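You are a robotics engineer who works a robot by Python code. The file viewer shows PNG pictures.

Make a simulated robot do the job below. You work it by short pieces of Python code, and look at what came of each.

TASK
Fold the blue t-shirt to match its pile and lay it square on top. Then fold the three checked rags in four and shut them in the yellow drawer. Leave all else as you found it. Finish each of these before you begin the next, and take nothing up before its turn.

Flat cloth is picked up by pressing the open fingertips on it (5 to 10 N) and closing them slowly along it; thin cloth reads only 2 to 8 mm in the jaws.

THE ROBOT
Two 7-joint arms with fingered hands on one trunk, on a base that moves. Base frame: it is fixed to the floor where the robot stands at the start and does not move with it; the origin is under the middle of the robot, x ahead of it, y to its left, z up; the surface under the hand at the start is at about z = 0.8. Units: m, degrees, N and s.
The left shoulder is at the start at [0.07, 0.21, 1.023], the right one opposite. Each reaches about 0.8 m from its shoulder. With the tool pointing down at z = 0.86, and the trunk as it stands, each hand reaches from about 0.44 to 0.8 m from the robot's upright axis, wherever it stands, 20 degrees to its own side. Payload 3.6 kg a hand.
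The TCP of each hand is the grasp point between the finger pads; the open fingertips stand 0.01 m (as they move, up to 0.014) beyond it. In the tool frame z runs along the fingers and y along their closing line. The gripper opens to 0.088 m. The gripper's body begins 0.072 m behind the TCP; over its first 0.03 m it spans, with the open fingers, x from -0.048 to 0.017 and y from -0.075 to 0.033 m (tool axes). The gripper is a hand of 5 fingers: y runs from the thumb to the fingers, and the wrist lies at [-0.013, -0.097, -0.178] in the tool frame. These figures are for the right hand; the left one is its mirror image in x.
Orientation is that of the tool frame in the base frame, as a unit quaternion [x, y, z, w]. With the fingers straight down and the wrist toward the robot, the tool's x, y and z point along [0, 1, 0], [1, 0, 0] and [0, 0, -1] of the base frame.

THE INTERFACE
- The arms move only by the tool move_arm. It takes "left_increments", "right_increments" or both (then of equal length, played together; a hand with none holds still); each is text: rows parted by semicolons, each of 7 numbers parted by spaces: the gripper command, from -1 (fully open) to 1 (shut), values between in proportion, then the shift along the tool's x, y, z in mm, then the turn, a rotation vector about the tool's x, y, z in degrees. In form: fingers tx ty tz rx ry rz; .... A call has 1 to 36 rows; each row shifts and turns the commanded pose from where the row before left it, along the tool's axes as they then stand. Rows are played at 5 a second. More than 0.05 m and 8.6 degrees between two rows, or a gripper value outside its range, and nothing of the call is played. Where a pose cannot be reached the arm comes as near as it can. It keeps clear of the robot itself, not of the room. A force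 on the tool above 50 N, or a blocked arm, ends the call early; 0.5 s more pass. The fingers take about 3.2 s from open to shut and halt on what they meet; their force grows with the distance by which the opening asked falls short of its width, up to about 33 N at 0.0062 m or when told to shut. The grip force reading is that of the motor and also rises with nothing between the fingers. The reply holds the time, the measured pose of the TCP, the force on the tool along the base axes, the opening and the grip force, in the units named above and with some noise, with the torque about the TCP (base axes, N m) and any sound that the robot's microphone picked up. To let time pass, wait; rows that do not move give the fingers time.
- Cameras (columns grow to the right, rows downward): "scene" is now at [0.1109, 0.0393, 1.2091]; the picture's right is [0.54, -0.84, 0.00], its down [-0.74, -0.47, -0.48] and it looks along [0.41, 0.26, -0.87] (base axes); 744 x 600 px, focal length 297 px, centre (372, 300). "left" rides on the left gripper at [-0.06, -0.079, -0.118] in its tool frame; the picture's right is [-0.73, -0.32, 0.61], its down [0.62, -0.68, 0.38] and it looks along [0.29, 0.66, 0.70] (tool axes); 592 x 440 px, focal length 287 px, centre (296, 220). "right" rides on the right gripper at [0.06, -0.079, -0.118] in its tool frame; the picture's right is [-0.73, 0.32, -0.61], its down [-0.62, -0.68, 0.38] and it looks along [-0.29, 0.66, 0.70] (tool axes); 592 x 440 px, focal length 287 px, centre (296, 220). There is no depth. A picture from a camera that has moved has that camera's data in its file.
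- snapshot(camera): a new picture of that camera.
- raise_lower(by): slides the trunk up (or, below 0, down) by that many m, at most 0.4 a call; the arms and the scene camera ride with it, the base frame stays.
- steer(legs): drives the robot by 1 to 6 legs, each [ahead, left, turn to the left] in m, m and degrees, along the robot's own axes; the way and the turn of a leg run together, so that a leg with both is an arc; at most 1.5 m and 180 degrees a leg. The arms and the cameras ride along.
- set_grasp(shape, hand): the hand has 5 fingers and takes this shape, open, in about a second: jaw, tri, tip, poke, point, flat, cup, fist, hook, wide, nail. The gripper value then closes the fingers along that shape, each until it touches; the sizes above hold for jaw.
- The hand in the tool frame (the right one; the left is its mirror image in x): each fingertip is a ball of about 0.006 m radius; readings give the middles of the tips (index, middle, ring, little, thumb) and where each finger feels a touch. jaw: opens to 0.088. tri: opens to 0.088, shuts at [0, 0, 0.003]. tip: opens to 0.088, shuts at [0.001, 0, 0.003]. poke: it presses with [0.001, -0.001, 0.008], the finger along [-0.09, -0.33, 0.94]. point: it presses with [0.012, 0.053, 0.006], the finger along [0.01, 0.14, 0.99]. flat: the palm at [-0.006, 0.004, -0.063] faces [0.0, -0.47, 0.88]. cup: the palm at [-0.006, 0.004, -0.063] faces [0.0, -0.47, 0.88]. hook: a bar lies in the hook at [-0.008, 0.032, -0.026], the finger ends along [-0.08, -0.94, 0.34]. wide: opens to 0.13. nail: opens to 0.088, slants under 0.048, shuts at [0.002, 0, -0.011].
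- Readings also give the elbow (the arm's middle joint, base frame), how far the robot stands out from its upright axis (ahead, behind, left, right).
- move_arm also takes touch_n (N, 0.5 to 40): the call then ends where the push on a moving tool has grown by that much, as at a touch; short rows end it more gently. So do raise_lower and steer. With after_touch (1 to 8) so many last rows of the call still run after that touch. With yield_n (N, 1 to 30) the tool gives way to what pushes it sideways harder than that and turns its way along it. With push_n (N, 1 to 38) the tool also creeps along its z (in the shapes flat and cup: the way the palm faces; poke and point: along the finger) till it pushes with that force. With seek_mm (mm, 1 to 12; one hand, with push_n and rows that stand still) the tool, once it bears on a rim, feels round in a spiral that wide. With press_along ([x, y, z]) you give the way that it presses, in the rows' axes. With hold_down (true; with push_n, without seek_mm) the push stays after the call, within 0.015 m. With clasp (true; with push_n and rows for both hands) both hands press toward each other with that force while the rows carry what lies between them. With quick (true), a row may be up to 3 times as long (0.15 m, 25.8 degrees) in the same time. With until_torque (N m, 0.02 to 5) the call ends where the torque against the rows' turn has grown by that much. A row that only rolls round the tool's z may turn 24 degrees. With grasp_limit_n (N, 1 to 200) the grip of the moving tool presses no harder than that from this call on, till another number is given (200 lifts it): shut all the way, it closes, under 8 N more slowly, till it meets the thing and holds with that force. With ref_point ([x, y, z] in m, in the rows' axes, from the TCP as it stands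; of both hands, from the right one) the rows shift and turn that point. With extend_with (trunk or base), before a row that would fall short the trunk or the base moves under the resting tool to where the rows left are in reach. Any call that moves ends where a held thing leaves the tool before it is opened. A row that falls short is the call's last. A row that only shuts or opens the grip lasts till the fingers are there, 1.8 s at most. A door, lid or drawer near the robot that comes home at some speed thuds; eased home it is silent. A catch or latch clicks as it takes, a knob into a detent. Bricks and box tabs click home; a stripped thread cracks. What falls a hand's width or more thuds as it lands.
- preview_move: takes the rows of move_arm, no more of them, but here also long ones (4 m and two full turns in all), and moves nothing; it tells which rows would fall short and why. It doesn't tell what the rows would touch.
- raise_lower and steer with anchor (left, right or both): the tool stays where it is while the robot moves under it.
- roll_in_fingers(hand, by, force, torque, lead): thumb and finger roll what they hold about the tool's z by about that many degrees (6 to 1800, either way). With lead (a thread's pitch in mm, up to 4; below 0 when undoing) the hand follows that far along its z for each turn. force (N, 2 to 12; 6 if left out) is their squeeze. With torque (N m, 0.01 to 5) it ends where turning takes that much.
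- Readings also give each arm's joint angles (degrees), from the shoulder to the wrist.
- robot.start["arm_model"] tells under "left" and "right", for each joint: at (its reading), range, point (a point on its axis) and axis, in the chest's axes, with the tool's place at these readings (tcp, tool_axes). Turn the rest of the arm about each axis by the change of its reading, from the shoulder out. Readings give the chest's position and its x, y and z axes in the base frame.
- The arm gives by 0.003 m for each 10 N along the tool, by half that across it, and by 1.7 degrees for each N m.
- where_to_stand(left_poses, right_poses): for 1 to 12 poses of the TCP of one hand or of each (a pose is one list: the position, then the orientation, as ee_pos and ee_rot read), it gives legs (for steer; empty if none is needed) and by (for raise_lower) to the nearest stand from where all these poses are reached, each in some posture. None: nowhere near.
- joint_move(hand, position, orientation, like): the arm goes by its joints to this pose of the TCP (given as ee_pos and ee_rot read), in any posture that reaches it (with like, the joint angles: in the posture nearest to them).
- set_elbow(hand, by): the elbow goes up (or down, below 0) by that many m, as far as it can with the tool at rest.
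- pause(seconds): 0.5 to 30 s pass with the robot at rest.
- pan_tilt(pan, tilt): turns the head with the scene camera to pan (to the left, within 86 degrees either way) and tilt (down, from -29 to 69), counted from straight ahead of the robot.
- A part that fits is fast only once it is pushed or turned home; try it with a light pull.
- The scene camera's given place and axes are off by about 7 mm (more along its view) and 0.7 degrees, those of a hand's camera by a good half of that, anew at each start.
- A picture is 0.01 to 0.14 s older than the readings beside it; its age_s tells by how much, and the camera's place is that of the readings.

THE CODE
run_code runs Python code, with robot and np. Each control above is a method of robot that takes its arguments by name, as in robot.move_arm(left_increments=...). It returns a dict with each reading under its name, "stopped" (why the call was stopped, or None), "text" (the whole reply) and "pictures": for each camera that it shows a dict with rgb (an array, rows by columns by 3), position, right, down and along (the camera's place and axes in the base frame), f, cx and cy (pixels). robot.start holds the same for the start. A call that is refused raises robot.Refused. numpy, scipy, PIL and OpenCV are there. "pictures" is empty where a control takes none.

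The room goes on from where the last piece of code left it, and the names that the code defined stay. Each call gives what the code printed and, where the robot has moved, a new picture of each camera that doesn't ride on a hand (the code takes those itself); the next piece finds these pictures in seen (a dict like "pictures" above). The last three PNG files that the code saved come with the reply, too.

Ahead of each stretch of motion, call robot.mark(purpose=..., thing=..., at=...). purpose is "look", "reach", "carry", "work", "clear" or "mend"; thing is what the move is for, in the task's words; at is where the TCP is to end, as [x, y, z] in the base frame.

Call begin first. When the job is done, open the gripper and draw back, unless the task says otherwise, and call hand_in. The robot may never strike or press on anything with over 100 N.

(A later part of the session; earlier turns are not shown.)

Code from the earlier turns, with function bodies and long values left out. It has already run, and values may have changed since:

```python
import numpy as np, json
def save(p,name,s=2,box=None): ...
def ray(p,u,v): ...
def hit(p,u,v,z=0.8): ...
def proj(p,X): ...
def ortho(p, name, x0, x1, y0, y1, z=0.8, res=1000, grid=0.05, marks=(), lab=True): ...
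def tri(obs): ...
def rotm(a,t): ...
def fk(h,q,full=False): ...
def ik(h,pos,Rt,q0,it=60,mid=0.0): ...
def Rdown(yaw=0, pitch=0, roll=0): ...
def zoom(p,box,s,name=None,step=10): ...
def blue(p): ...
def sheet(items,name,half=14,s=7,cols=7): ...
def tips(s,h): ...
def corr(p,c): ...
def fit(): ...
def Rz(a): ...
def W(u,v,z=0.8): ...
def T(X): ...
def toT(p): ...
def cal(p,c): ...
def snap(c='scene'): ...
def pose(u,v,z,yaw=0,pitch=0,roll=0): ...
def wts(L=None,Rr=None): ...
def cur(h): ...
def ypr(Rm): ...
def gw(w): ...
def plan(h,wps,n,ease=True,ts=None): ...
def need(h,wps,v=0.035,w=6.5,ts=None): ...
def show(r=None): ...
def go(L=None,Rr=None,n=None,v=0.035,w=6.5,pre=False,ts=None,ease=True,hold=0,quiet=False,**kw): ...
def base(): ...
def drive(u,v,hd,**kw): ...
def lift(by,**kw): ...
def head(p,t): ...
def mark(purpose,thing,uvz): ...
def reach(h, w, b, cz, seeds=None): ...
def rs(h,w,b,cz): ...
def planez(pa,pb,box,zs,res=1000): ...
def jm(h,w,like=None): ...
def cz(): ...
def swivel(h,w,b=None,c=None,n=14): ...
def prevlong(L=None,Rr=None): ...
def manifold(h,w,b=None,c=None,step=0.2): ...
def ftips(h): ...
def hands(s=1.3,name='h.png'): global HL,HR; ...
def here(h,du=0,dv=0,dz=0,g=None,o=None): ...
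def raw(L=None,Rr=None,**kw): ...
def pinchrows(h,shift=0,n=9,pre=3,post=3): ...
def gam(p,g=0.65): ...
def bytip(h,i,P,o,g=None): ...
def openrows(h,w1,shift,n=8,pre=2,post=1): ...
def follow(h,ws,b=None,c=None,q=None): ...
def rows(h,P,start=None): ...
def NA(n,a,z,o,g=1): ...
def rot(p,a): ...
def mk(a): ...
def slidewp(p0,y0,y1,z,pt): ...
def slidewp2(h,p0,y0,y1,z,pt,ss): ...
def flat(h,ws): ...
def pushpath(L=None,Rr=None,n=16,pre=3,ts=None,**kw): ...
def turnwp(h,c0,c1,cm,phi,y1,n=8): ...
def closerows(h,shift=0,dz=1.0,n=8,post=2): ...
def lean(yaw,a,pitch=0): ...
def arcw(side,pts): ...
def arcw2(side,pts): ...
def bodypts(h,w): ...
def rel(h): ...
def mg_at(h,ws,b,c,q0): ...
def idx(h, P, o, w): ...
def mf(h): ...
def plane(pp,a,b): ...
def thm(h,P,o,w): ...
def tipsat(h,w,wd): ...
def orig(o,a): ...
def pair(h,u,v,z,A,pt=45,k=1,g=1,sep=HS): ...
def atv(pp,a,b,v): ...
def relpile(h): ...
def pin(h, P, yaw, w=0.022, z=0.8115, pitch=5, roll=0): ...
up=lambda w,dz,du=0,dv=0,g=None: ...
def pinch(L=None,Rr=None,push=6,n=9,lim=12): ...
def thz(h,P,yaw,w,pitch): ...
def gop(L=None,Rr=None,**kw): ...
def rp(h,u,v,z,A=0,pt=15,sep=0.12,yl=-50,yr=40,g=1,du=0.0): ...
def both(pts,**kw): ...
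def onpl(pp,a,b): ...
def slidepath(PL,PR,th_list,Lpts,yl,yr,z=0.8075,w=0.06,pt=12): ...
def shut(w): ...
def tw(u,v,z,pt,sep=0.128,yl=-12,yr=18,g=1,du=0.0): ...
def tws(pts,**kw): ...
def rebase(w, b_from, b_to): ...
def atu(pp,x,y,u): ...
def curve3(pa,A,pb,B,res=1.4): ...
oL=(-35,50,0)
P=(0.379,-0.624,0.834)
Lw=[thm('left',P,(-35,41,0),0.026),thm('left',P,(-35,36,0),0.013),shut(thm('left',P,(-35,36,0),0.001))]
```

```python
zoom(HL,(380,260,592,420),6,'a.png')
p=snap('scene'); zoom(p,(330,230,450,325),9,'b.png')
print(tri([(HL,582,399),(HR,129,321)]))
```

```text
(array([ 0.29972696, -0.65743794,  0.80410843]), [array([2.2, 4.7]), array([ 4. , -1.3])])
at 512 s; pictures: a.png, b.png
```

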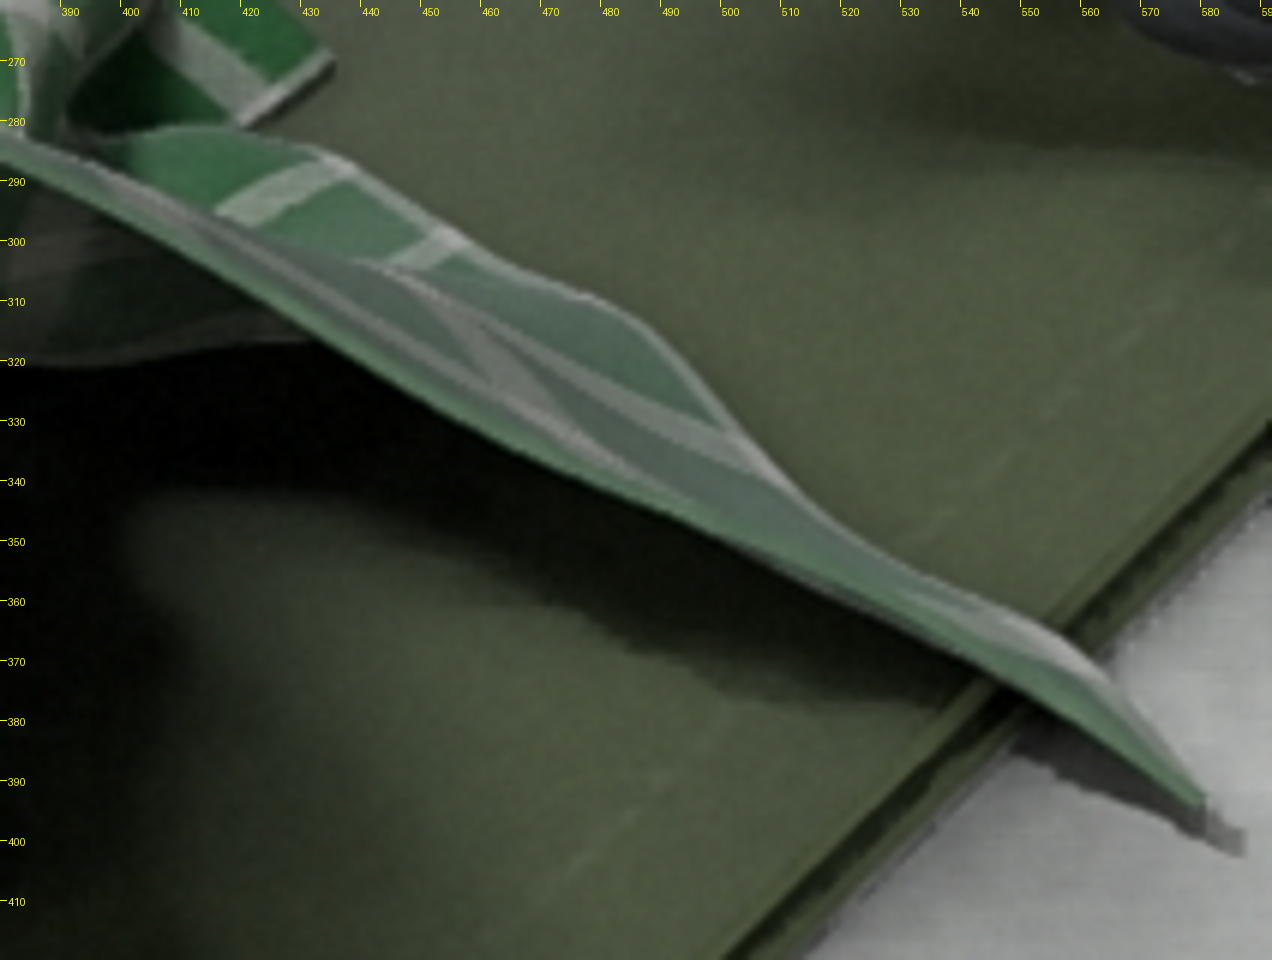

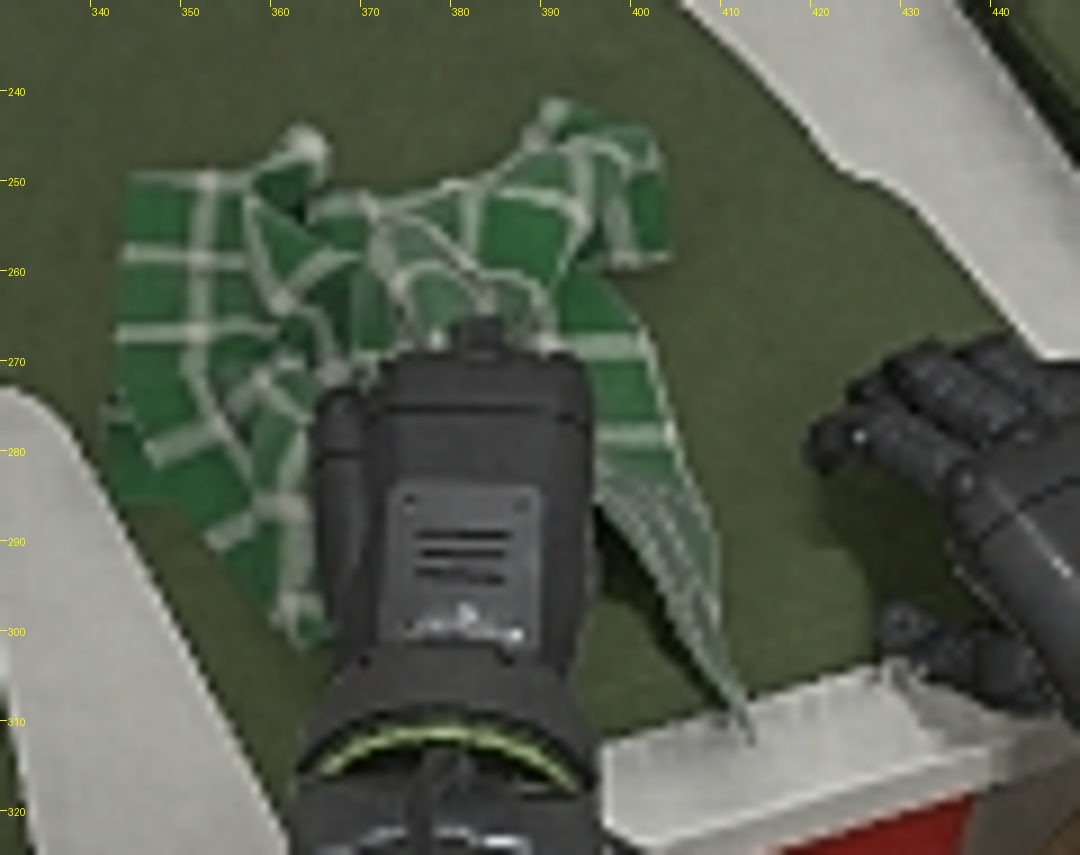

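```python
print(np.round(Rdown(5,75,45),2) if isinstance(Rdown(5,75,45),np.ndarray) else Rdown(5,75,45))
print(np.round(Rdown(5,75,-45),2))
print(cur('right')[1].round(2), Rdown(12,50,0).round(2))
```

```text
[[-0.74  0.26  0.62]
 [ 0.64  0.02  0.76]
 [ 0.18  0.97 -0.18]]
[[ 0.62  0.26  0.74]
 [ 0.76  0.02 -0.64]
 [-0.18  0.97 -0.18]]
[[-0.21  0.63  0.75]
 [ 0.98  0.13  0.16]
 [ 0.    0.77 -0.64]] [[-0.21  0.63  0.75]
 [ 0.98  0.13  0.16]
 [ 0.    0.77 -0.64]]
at 512 s; pictures: none, as the robot has not moved
```

```python
def ors(yaw,pitch,spin):
    a=np.radians(spin); c,s=np.cos(a),np.sin(a)
    return tuple(float(x) for x in ypr(Rdown(yaw,pitch,0)@np.array([[c,-s,0],[s,c,0],[0,0,1]])))
for sp in (45,-45):
    o=ors(5,72,sp); print(sp,np.round(o),Rdown(*o).round(2).T)
oR=ors(5,72,48)
Rw=[(0.275,-0.70,0.868)+ors(9,60,20)+(gw(0.045),),(0.235,-0.66,0.868)+oR+(gw(0.05),)]
Lw=[(0.338,-0.60,0.93,-22,52,0,1),(0.335,-0.598,0.952,-22,52,0,1)]
print(bodypts('right',Rw[1])); print(bodypts('left',Lw[1]))
follow('right',Rw); follow('left',Lw)
rr=go(L=Lw,Rr=Rw,v=0.025,pre=True)
```

```text
45 [-68.  42.  65.] [[ 0.16  0.72  0.67]
 [ 0.28 -0.69  0.67]
 [ 0.95  0.08 -0.31]]
-45 [ 78.  42. -65.] [[-0.28  0.69 -0.67]
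 [ 0.16  0.72  0.67]
 [ 0.95  0.08 -0.31]]
{'cam': [0.112, -0.572, 0.897], 'wrist': [0.038, -0.614, 0.852], 'b0': [0.126, -0.646, 0.813], 'b1': [0.155, -0.724, 0.881], 'b2': [0.137, -0.601, 0.859], 'b3': [0.166, -0.679, 0.927], 'thumb_open': [0.228, -0.638, 0.849], 'index': [0.244, -0.671, 0.883], 'little': [0.223, -0.7, 0.859]}
{'cam': [0.181, -0.601, 0.962], 'wrist': [0.154, -0.511, 0.985], 'b0': [0.248, -0.511, 0.945], 'b1': [0.31, -0.536, 1.03], 'b2': [0.224, -0.571, 0.945], 'b3': [0.285, -0.596, 1.03], 'thumb_open': [0.319, -0.591, 0.928], 'index': [0.347, -0.608, 0.966], 'little': [0.351, -0.566, 0.975]}
   right [0.275, -0.7, 0.868, -27.052, 54.469, 30.642] [ -3  13 -16  93   1   9  28] err 0.000 mg 36 elb [-0.22 -0.68  0.92] wr [ 0.07 -0.71  0.87]
   right [0.235, -0.66, 0.868, -69.451, 39.522, 66.384] [-15  -5 -11  96  29  19   8] err 0.000 mg 17 elb [-0.24 -0.57  0.92] wr [ 0.04 -0.61  0.85]
   left [0.338, -0.6, 0.93, -22.0, 52.0, 0.0] [ 19  10 -51  96 -59 -53  77] err 0.000 mg 28 elb [ 0.07 -0.24  0.94] wr [ 0.16 -0.51  0.96]
   left [0.335, -0.598, 0.952, -22.0, 52.0, 0.0] [ 16   8 -46 101 -58 -50  68] err 0.000 mg 30 elb [ 0.05 -0.24  0.93] wr [ 0.15 -0.51  0.99]
11 rows: every row is in reach
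left fingertips at the last pose, as now bent (base frame): [[0.443, -0.53, 0.952], [0.446, -0.518, 0.953], [0.443, -0.504, 0.95], [0.438, -0.49, 0.958], [0.438, -0.526, 0.946]]
right fingertips at the last pose, as now bent (base frame): [[0.365, -0.617, 0.887], [0.364, -0.627, 0.877], [0.361, -0.638, 0.868], [0.352, -0.651, 0.864], [0.344, -0.586, 0.85]]
at 512 s; pictures: scene
```

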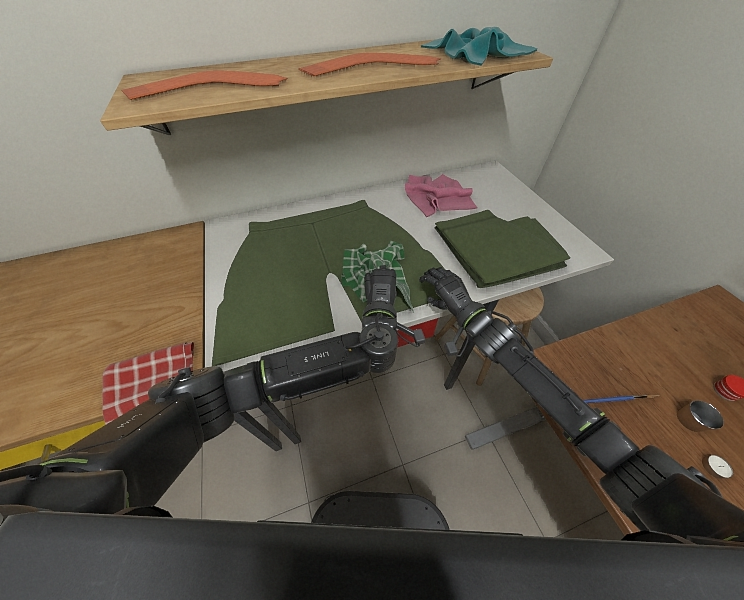

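```python
oR=ors(10,72,45)
Rw=[(0.275,-0.705,0.868)+ors(11,60,18)+(gw(0.045),),(0.238,-0.665,0.868)+oR+(gw(0.05),)]
mark('reach','green checked rag',Rw[1][:3])
gop(L=Lw,Rr=Rw,v=0.025)
hands(); p=snap('scene'); zoom(p,(330,230,450,325),9,'b.png')
```

```text
t 515.1 stopped None {}
  left [ 0.3352 -0.5978  0.9518] [-22.4  52.    0.4] F [0.8 1.  1.7] w 0.0 gf 12.1 q [34.4, 18.8, -69.5, 100.8, -48.2, -68.4, 83.5] elb [ 0.14 -0.22  0.98]
  right [ 0.2378 -0.6638  0.8681] [-62.5  42.3  64.8] F [ 1.3 -3.6  1.7] w 0.0495 gf 0.1 q [-14.3, -2.9, -9.1, 96.3, 6.5, 16.7, 31.0] elb [-0.24 -0.58  0.92]
at 516 s; pictures: scene, h.png, b.png
```

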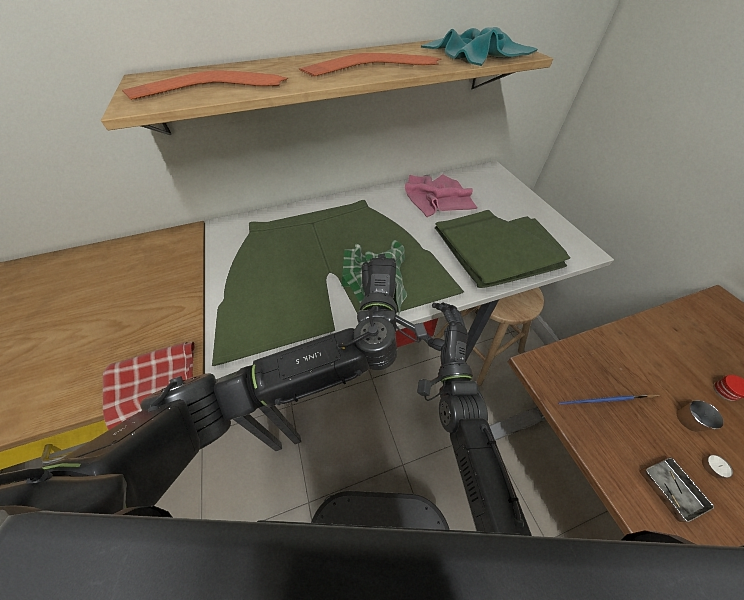

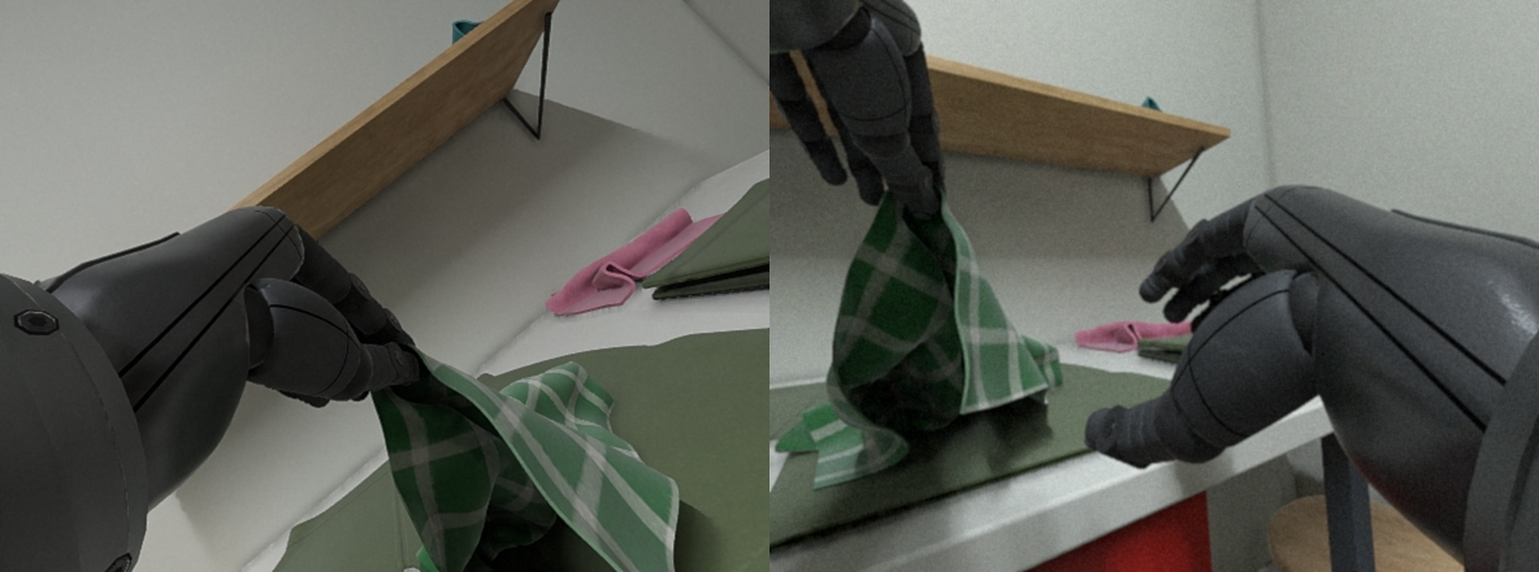

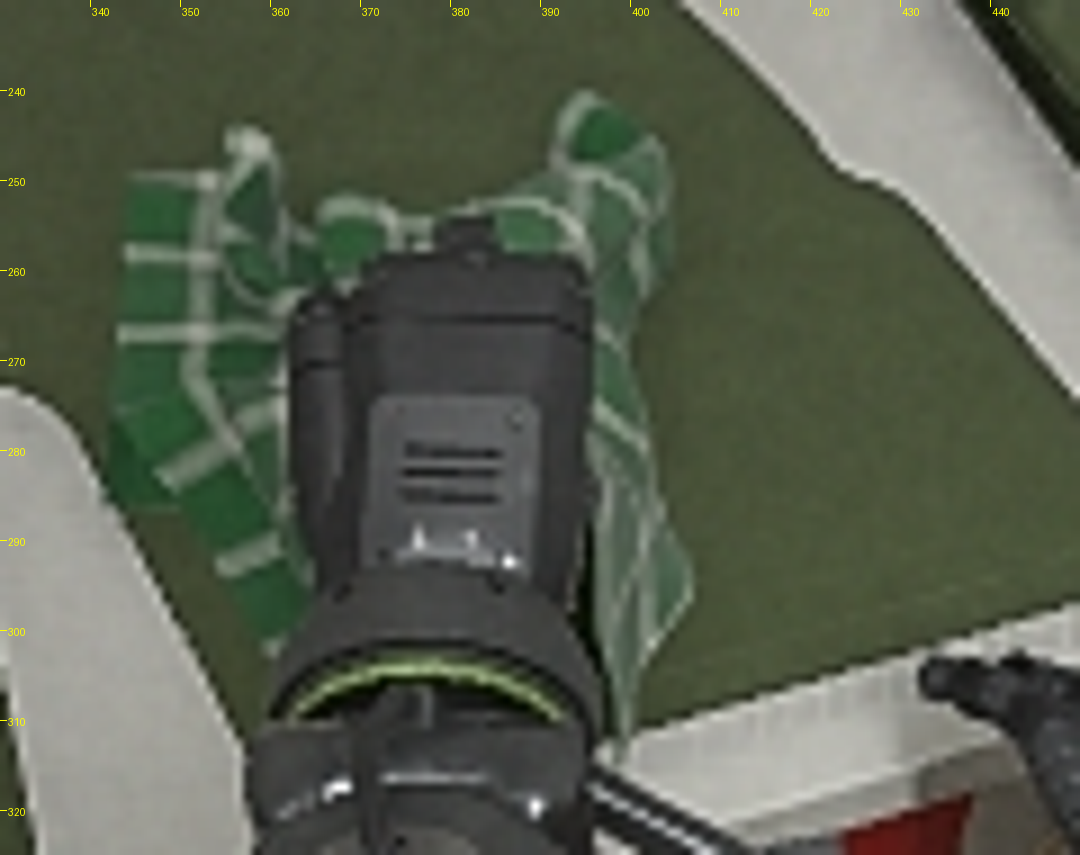

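```python
zoom(HR,(100,170,260,340),7,'a.png'); zoom(HL,(330,260,560,440),5,'b.png')
print(tri([(p,398.5,315),(HR,146,318)]))
print(tri([(p,407,296),(HR,212,297),(HL,523,372)]))
```

```text
(array([ 0.2806314 , -0.60426713,  0.84748552]), [array([-1.8,  0.9]), array([ 9. , -4.5])])
(array([ 0.33303166, -0.6520094 ,  0.84018744]), [array([-0.2, -0.3]), array([ 3.9, -2. ]), array([-1.4,  6.2])])
at 516 s; pictures: a.png, b.png
```

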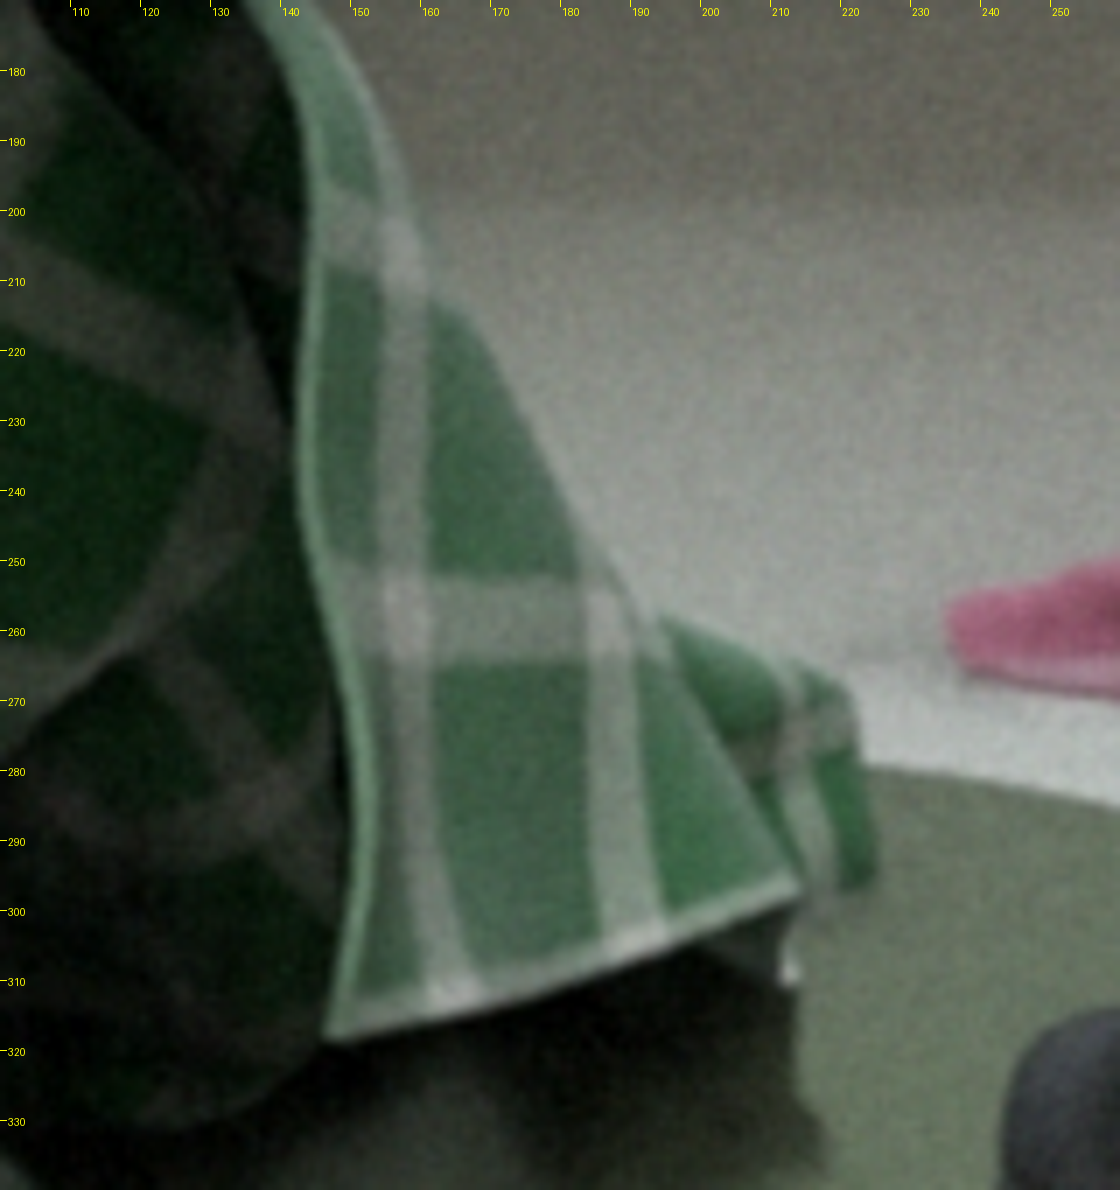

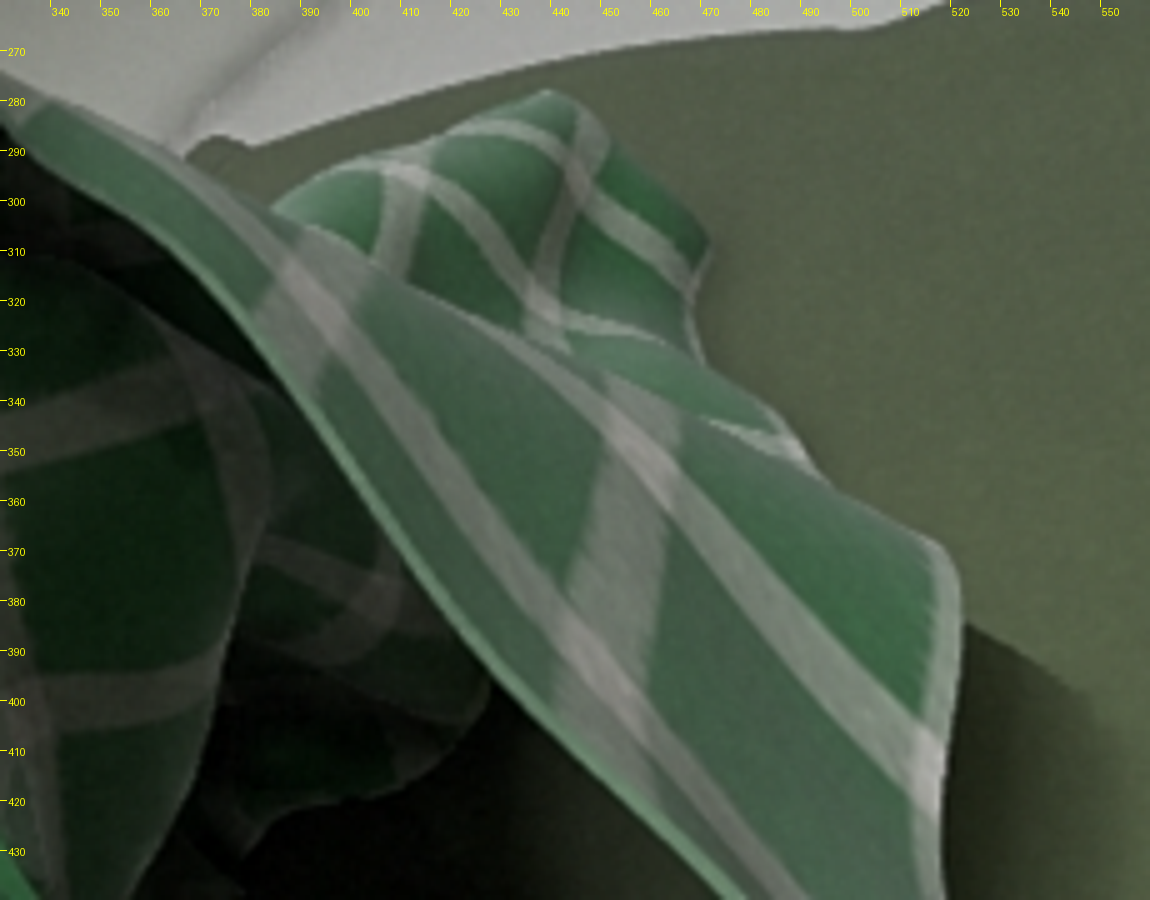

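```python
Q={}
for nm,l,r in [('c0',(392,320),(157,205)),('c1',(451,398),(157,259)),('c2',(458,352),(186,259)),('e2',(516,413),(190,304)),('n1',(450,413),(147,257))]:
    X,e=tri([(HL,*l),(HR,*r)]); Q[nm]=X; print(nm,X.round(4),e)
e1=Q['c1']+(Q['e2']-Q['c2']); print('e1',e1,proj(HR,e1)[0])
for u in (0.285,0.29,0.295,0.30,0.305): 
    a=hit(HR,146,318,0.8); b=hit(HR,146,318,0.85); t=(u-a[0])/(b[0]-a[0]); X=a+t*(b-a); print(X.round(4),proj(p,X)[0], np.linalg.norm(X-Q['e2']).round(3), np.linalg.norm(X-Q['n1']).round(3))
print(proj(p,ftips('right')[4])[0],proj(HR,ftips('left')[4])[0],proj(HR,ftips('right')[4])[0])
```

```text
c0 [ 0.3167 -0.6147  0.9097] [array([-3.4,  2.8]), array([ 3.4, -0.2])]
c1 [ 0.3051 -0.6117  0.8748] [array([-4.2,  3.4]), array([ 4. , -0.5])]
c2 [ 0.3319 -0.6332  0.8708] [array([-2.4,  2.1]), array([ 2.3, -0.4])]
e2 [ 0.3214 -0.6327  0.8399] [array([-4. ,  3.4]), array([ 3.6, -0.9])]
n1 [ 0.296  -0.6061  0.8772] [array([-5.6,  4.6]), array([ 5.4, -0.6])]
e1 [ 0.29466258 -0.61123298  0.84388696] [165.77409424 311.95481585]
[ 0.285  -0.6002  0.845 ] [394.32552015 315.47027427] 0.049 0.035
[ 0.29   -0.6005  0.8439] [393.65348043 314.05368969] 0.045 0.034
[ 0.295  -0.6008  0.8427] [392.98895695 312.6529485 ] 0.042 0.035
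[ 0.3    -0.6011  0.8415] [392.33182431 311.26778638] 0.038 0.036
[ 0.305  -0.6014  0.8403] [391.68195989 309.89794485] 0.035 0.038
[420.9503214  329.48117139] [127.16067872 156.70055184] [260.81738127 323.18833473]
at 516 s; pictures: none, as the robot has not moved
```

```python
oR=ors(-4,82,56)
Rw=[(0.258,-0.617,0.860)+oR+(gw(0.046),),(0.301,-0.613,0.860)+oR+(gw(0.04),)]
print(bodypts('right',Rw[1])); follow('right',Rw)
mark('reach','green checked rag',Rw[1][:3])
gop(Rr=Rw,v=0.016)
hands(); p=snap('scene')
```

```text
{'cam': [0.192, -0.506, 0.882], 'wrist': [0.121, -0.527, 0.82], 'b0': [0.208, -0.571, 0.791], 'b1': [0.21, -0.661, 0.851], 'b2': [0.218, -0.535, 0.844], 'b3': [0.22, -0.625, 0.904], 'thumb_open': [0.301, -0.588, 0.843], 'index': [0.305, -0.627, 0.875], 'little': [0.284, -0.649, 0.843]}
   right [0.258, -0.617, 0.86, -88.637, 33.625, 80.379] [ -5  -4 -30  79  56  52  -4] err 0.000 mg 18 elb [-0.19 -0.58  0.92] wr [ 0.08 -0.53  0.82]
   right [0.301, -0.613, 0.86, -88.637, 33.625, 80.379] [  6  -3 -37  69  65  57  -6] err 0.000 mg 19 elb [-0.14 -0.6   0.92] wr [ 0.12 -0.53  0.82]
t 519.5 stopped None {}
  left [ 0.3354 -0.5977  0.9517] [-22.2  52.    0.2] F [1.  0.8 1.7] w 0.0 gf 12.4 q [34.3, 18.8, -69.5, 100.9, -48.3, -68.4, 83.6] elb [ 0.14 -0.22  0.98]
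  right [ 0.3014 -0.6126  0.8609] [-88.8  33.6  80.7] F [ 1.8 -3.3  0.6] w 0.0396 gf 0.1 q [6.7, -1.7, -40.1, 69.8, 68.2, 59.2, -7.1] elb [-0.14 -0.61  0.92]
at 520 s; pictures: scene, h.png
```

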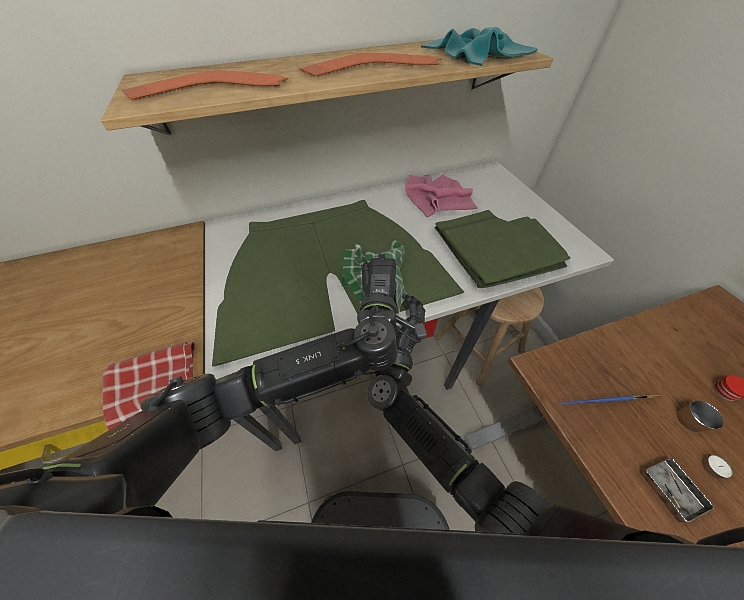

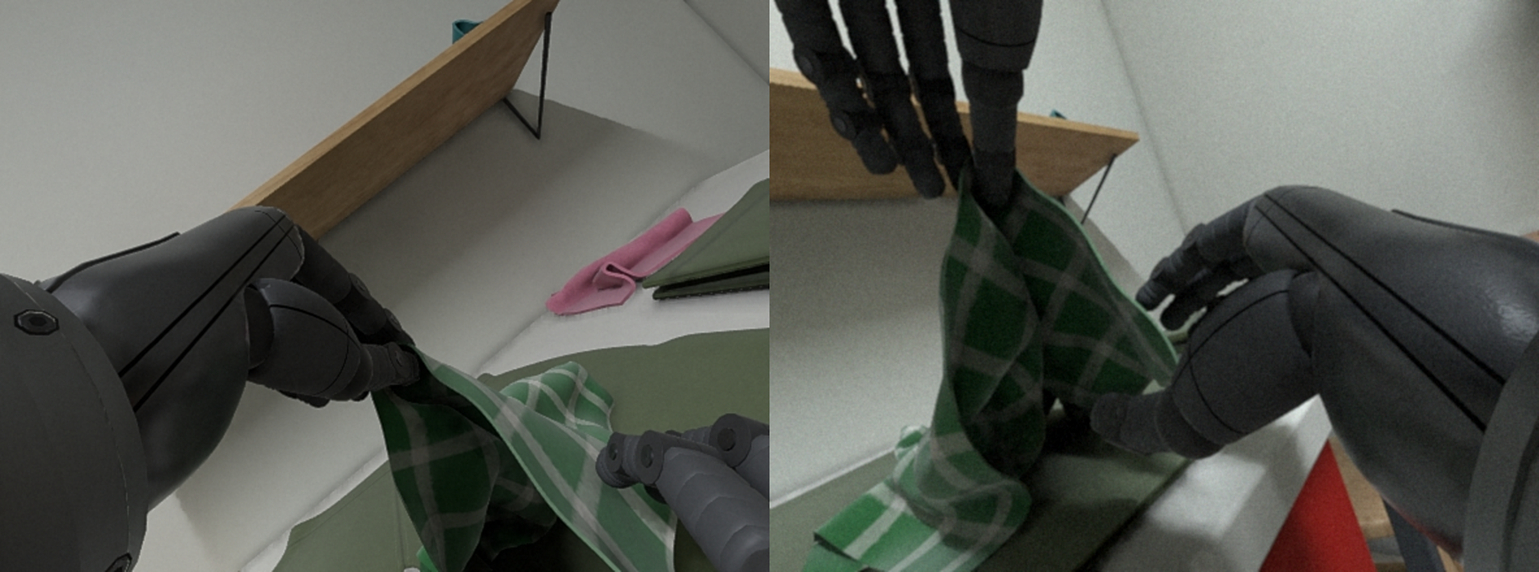

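```python
zoom(HR,(190,170,380,360),6,'a.png')
P,R=cur('right')
for d in ([0,0,0.003],[0.005,0.006,0.003],[0,-0.007,0.003]):
    X=P+R@np.array(d); print(X.round(4),proj(HR,X)[0],proj(HL,X)[0])
print(proj(HR,Q['c1'])[0],proj(HR,Q['n1'])[0],proj(HR,e1)[0])
```

```text
[ 0.3043 -0.6128  0.8605] [284.7776522  266.23549421] [473.71590552 429.9030957 ]
[ 0.3052 -0.615   0.8679] [281.8199064  252.09990235] [464.20131206 409.88836522]
[ 0.3042 -0.607   0.8566] [280.02956762 276.96578853] [469.93579819 447.87051992]
[273.35683579 241.56094574] [276.01440963 235.84689972] [306.88836943 295.34519141]
at 520 s; pictures: a.png
```

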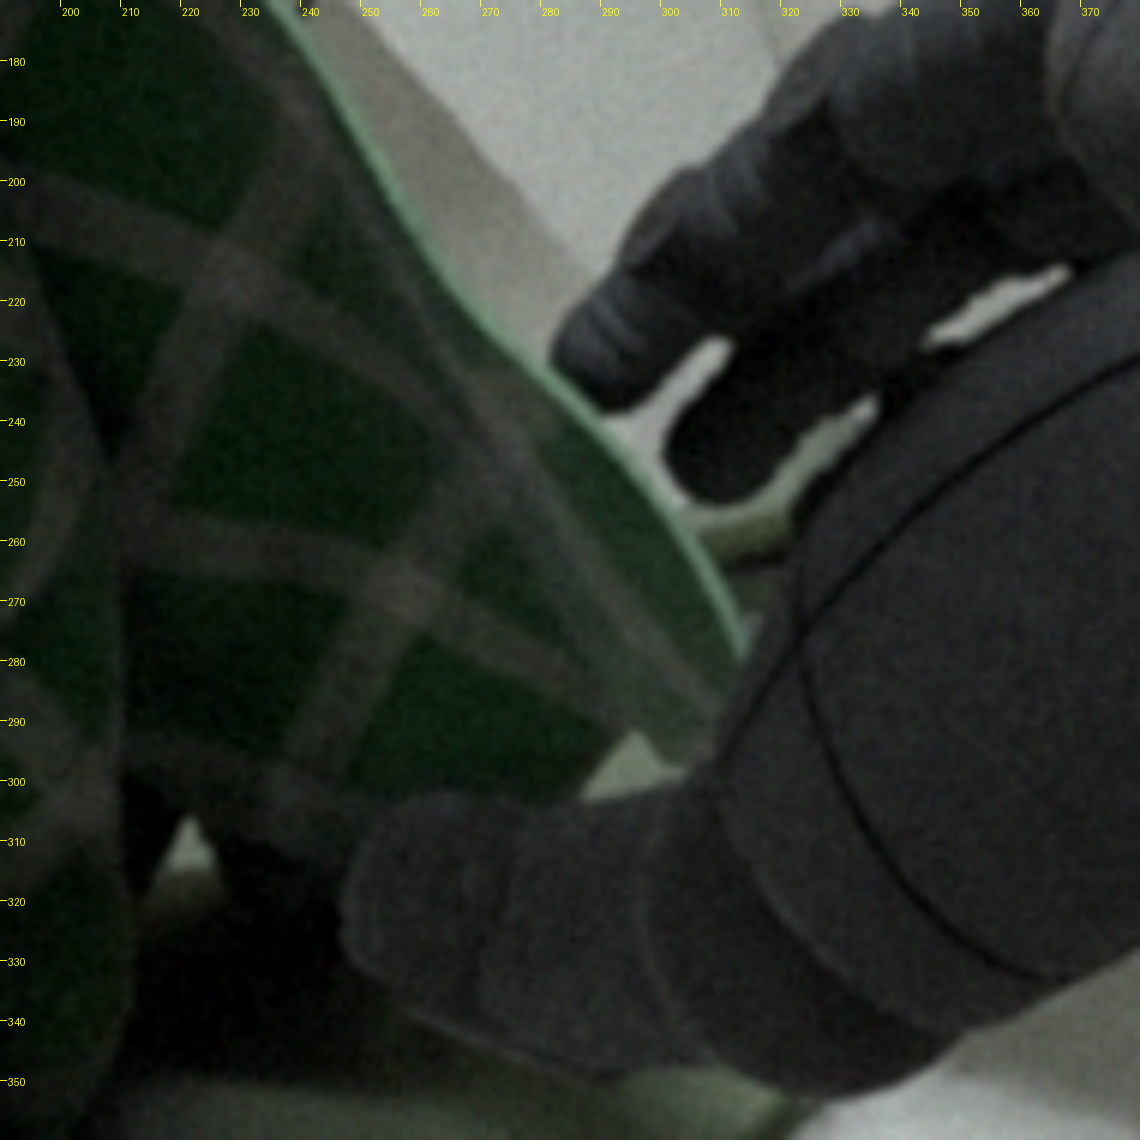

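```python
gop(Rr=[(0.304,-0.6145,0.860)+oR+(1,)],n=8,ease=False,hold=2,grasp_limit_n=12)
hands()
```

```text
Traceback (most recent call last):
  File "code12", line 24, in plan
    p,Rm=cur(h); A=np.array([list(p)+list(ypr(Rm))+[G[h]]]+[list(w) for w in wps],float)
         ~~~^^^
  File "code12", line 15, in cur
    r=S['r']; return T(r[h+'_ee_pos']), RT.T@R.from_quat(r[h+'_ee_rot']).as_matrix()
                     ~^^^^^^^^^^^^^^^^
  File "code10", line 5, in T
    def T(X): return np.array(X)@Rz(TH)
                                 ~~^^^^
  File "code10", line 3, in Rz
    def Rz(a): return R.from_euler('z',a,degrees=True).as_matrix()
                      ^^^^^^^^^^^^
AttributeError: 'numpy.ndarray' object has no attribute 'from_euler'
at 520 s; pictures: none, as the robot has not moved
```

```python
from scipy.spatial.transform import Rotation as R
import types,builtins
used=set()
def names(co):
    s=set(co.co_names)
    for k in co.co_consts:
        if isinstance(k,types.CodeType): s|=names(k)
    return s
for k,f in list(globals().items()):
    if isinstance(f,types.FunctionType) and f.__code__.co_filename.startswith('code'): used|=names(f.__code__)
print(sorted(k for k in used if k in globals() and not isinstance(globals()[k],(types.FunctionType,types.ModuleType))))
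gop(Rr=[(0.304,-0.6145,0.860)+oR+(1,)],n=8,ease=False,hold=2,grasp_limit_n=12)
hands()
```

```text
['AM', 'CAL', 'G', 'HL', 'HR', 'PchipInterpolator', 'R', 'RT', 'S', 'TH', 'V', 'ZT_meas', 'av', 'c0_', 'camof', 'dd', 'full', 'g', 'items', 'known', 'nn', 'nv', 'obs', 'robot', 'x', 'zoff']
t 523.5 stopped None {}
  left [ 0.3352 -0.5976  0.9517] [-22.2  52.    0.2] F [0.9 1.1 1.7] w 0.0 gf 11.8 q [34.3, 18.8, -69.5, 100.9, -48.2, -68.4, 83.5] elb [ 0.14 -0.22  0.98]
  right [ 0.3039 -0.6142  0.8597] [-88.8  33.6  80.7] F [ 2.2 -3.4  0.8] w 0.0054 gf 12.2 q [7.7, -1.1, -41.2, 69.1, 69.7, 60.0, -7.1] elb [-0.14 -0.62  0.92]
at 524 s; pictures: scene, h.png
```

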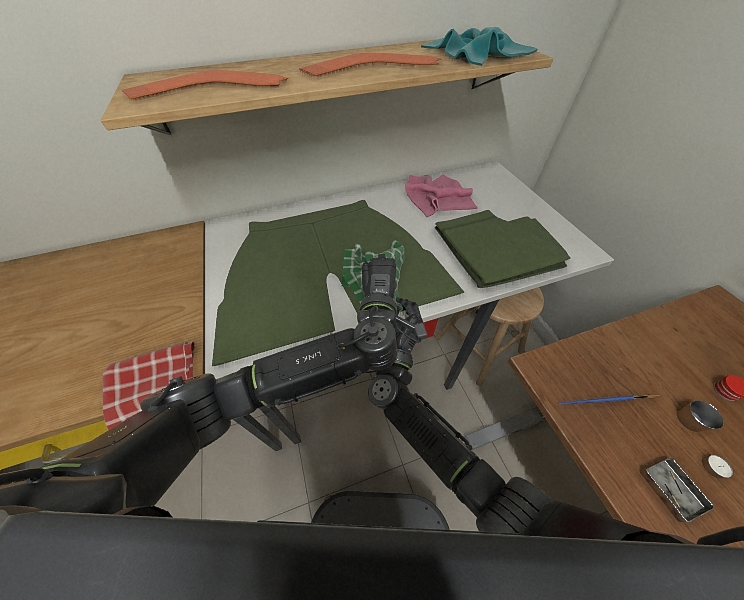

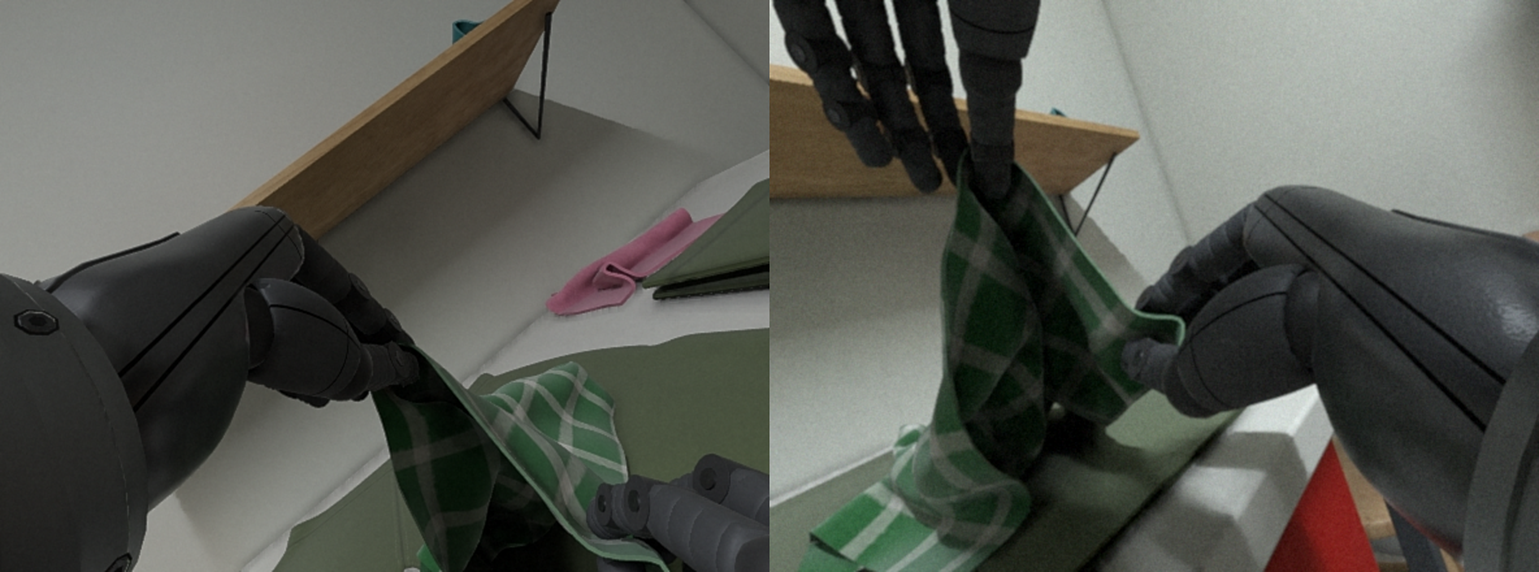

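```python
lh=(0.335,-0.598,0.952,-22,52,0)
Rw=[(0.312,-0.662,0.885)+ors(12,68,25)+(1,),(0.315,-0.68,0.925)+ors(22,55,0)+(1,),(0.315,-0.69,0.96)+ors(22,52,0)+(1,),(0.31,-0.70,1.02)+ors(20,48,-8)+(1,),(0.305,-0.70,1.075)+ors(18,45,-15)+(1,)]
Lw=[lh+(1,),lh+(1,),(0.333,-0.596,0.95,-22,52,0,gw(0.026)),(0.275,-0.55,0.935)+ors(-24,56,-10)+(gw(0.04),),(0.235,-0.49,0.89)+ors(-28,62,-25)+(gw(0.046),)]
follow('right',Rw); follow('left',Lw)
mark('work','green checked rag',Rw[-1][:3])
gop(L=Lw,Rr=Rw,n=26,ts=[0.22,0.42,0.62,0.82,1.0],ease=False)
hands(); p=snap('scene')
```

```text
right [0.312, -0.662, 0.885, -39.223, 57.173, 46.288] [ 12  23 -43  85  67  29 -18] err 0.000 mg 45 elb [-0.16 -0.74  0.94] wr [ 0.11 -0.67  0.87]
   right [0.315, -0.68, 0.925, 22.0, 55.0, 0.0] [ 36  44 -64  91  54  16  -1] err 0.000 mg 52 elb [-0.13 -0.85  1.03] wr [ 0.13 -0.77  0.95]
   right [0.315, -0.69, 0.96, 22.0, 52.0, -0.0] [ 36  46 -59  97  55   6  -1] err 0.000 mg 46 elb [-0.14 -0.86  1.04] wr [ 0.13 -0.78  0.99]
   right [0.31, -0.7, 1.02, 31.862, 47.384, -8.787] [ 48  53 -63 105  58  -3   0] err 0.000 mg 39 elb [-0.14 -0.89  1.09] wr [ 0.14 -0.79  1.07]
   right [0.305, -0.7, 1.075, 38.754, 43.08, -14.511] [ 61  57 -70 109  68 -10  -4] err 0.000 mg 34 elb [-0.13 -0.91  1.14] wr [ 0.14 -0.79  1.14]
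   left [0.335, -0.598, 0.952, -22.0, 52.0, 0.0] [ 18  10 -49 101 -57 -53  70] err 0.000 mg 28 elb [ 0.06 -0.24  0.94] wr [ 0.15 -0.51  0.99]
   left [0.335, -0.598, 0.952, -22.0, 52.0, 0.0] [ 16   7 -46 101 -58 -50  68] err 0.000 mg 30 elb [ 0.05 -0.24  0.93] wr [ 0.15 -0.51  0.99]
   left [0.333, -0.596, 0.95, -22.0, 52.0, 0.0] [ 15   7 -45 101 -58 -49  68] err 0.000 mg 30 elb [ 0.04 -0.24  0.93] wr [ 0.15 -0.51  0.98]
   left [0.275, -0.55, 0.935, -6.499, 54.73, -14.437] [ -1   9 -44 110 -76 -49  83] err 0.000 mg 31 elb [-0.03 -0.21  0.92] wr [ 0.09 -0.47  0.95]
   left [0.235, -0.49, 0.89, 16.806, 53.151, -38.479] [-12  15 -44 108 -95 -54 117] err 0.000 mg 27 elb [-0.07 -0.15  0.92] wr [ 0.04 -0.42  0.89]
Traceback (most recent call last):
  File "code221", line 6, in <module>
    gop(L=Lw,Rr=Rw,n=26,ts=[0.22,0.42,0.62,0.82,1.0],ease=False)
    ~~~^^^^^^^^^^^^^^^^^^^^^^^^^^^^^^^^^^^^^^^^^^^^^^^^^^^^^^^^^
  File "code149", line 9, in gop
    return go(L,Rr,**kw)
  File "code12", line 56, in go
    r=robot.move_arm(**a,**kw); S['r']=r
Refused: row 1 steps farther than a row can; nothing moved
at 524 s; pictures: scene
```

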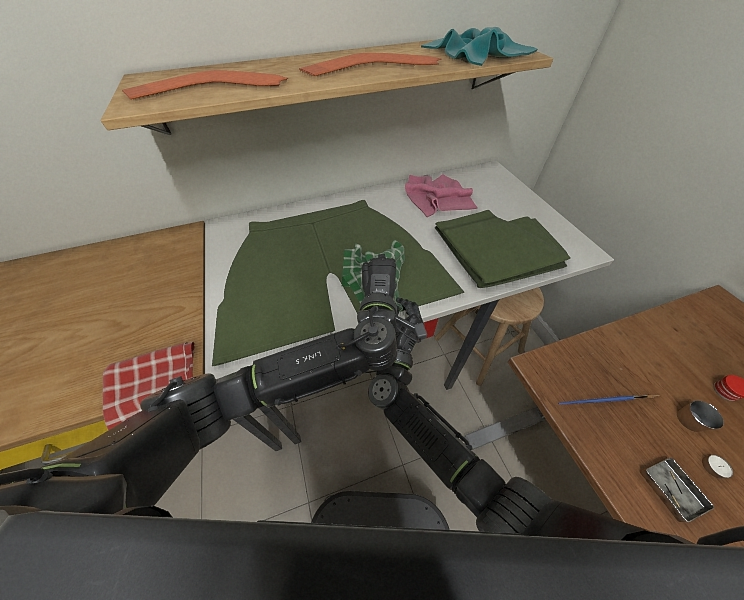

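```python
gop(L=Lw,Rr=Rw,n=30,ts=[0.26,0.48,0.66,0.84,1.0],ease=False)
hands(); p=snap('scene')
```

```text
t 531.0 stopped None {}
  left [ 0.234  -0.491   0.8899] [ 16.9  53.3 -38.4] F [1.  0.9 2.6] w 0.0453 gf 0.1 q [-1.2, 22.8, -57.7, 108.2, -86.8, -67.7, 116.6] elb [-0.01 -0.14  0.93]
  right [ 0.3059 -0.7005  1.074 ] [ 38.6  42.9 -14.2] F [ 0.7 -2.8  2.6] w 0.0045 gf 12.2 q [61.9, 57.7, -70.4, 109.3, 69.1, -9.6, -4.9] elb [-0.13 -0.91  1.14]
at 531 s; pictures: scene, h.png
```

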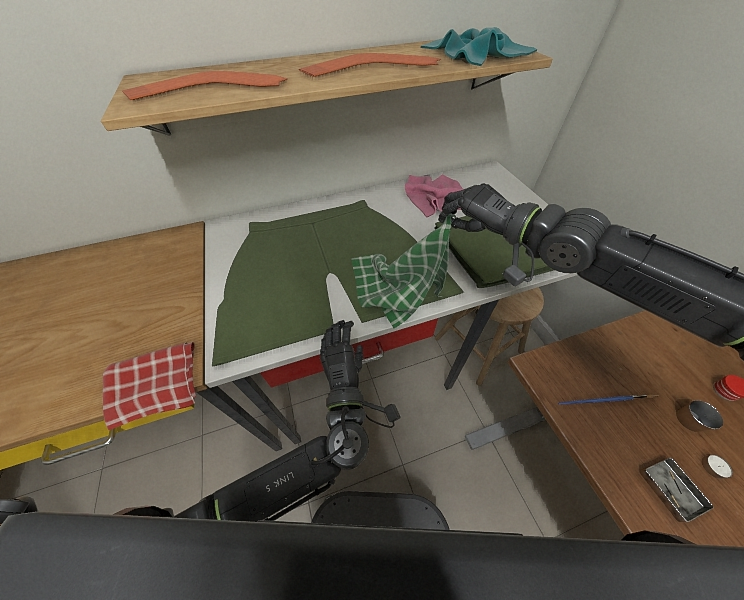

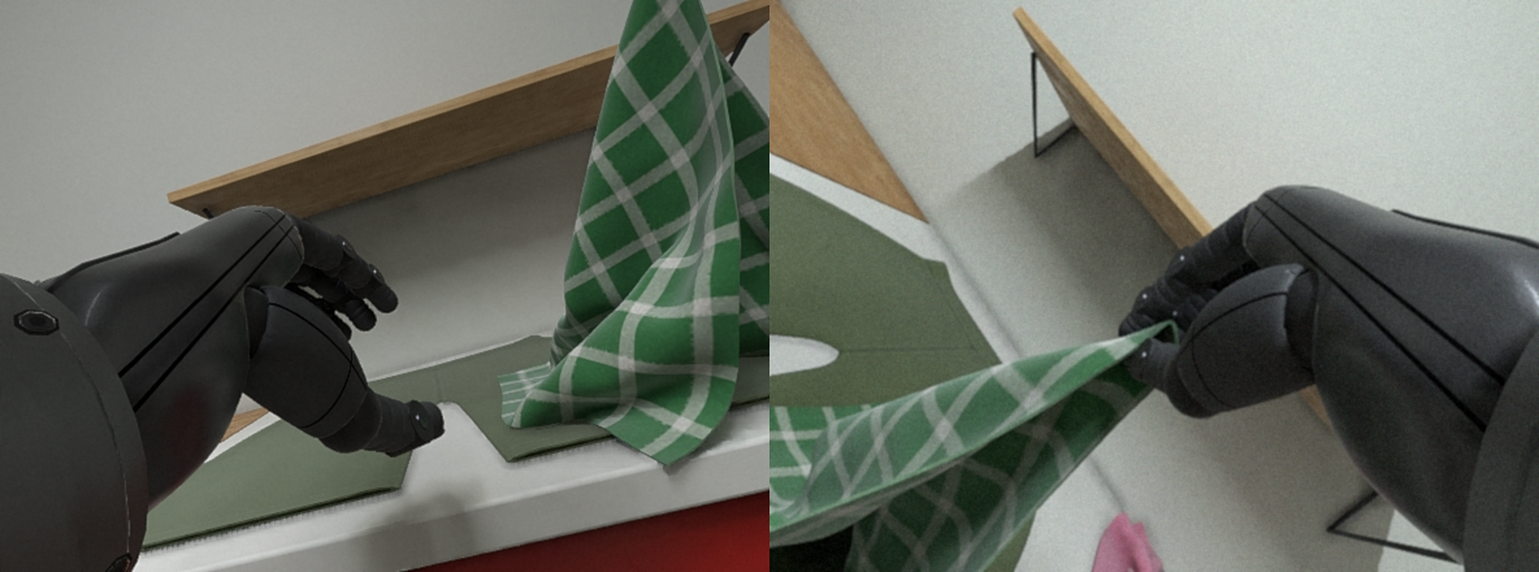

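```python
zoom(HL,(370,180,592,390),5,'a.png'); zoom(p,(340,190,480,340),7,'b.png')
print(tri([(HL,513,358),(p,395.5,327)]), hit(HL,513,358,0.802), hit(p,395.5,327,0.802))
```

```text
(array([ 0.28225818, -0.60312984,  0.79858379]), [array([ 3.3, -0.2]), array([-0.7, -0. ])]) [ 0.27611806 -0.59845683  0.802     ] [ 0.27963363 -0.60382848  0.802     ]
at 531 s; pictures: a.png, b.png
```

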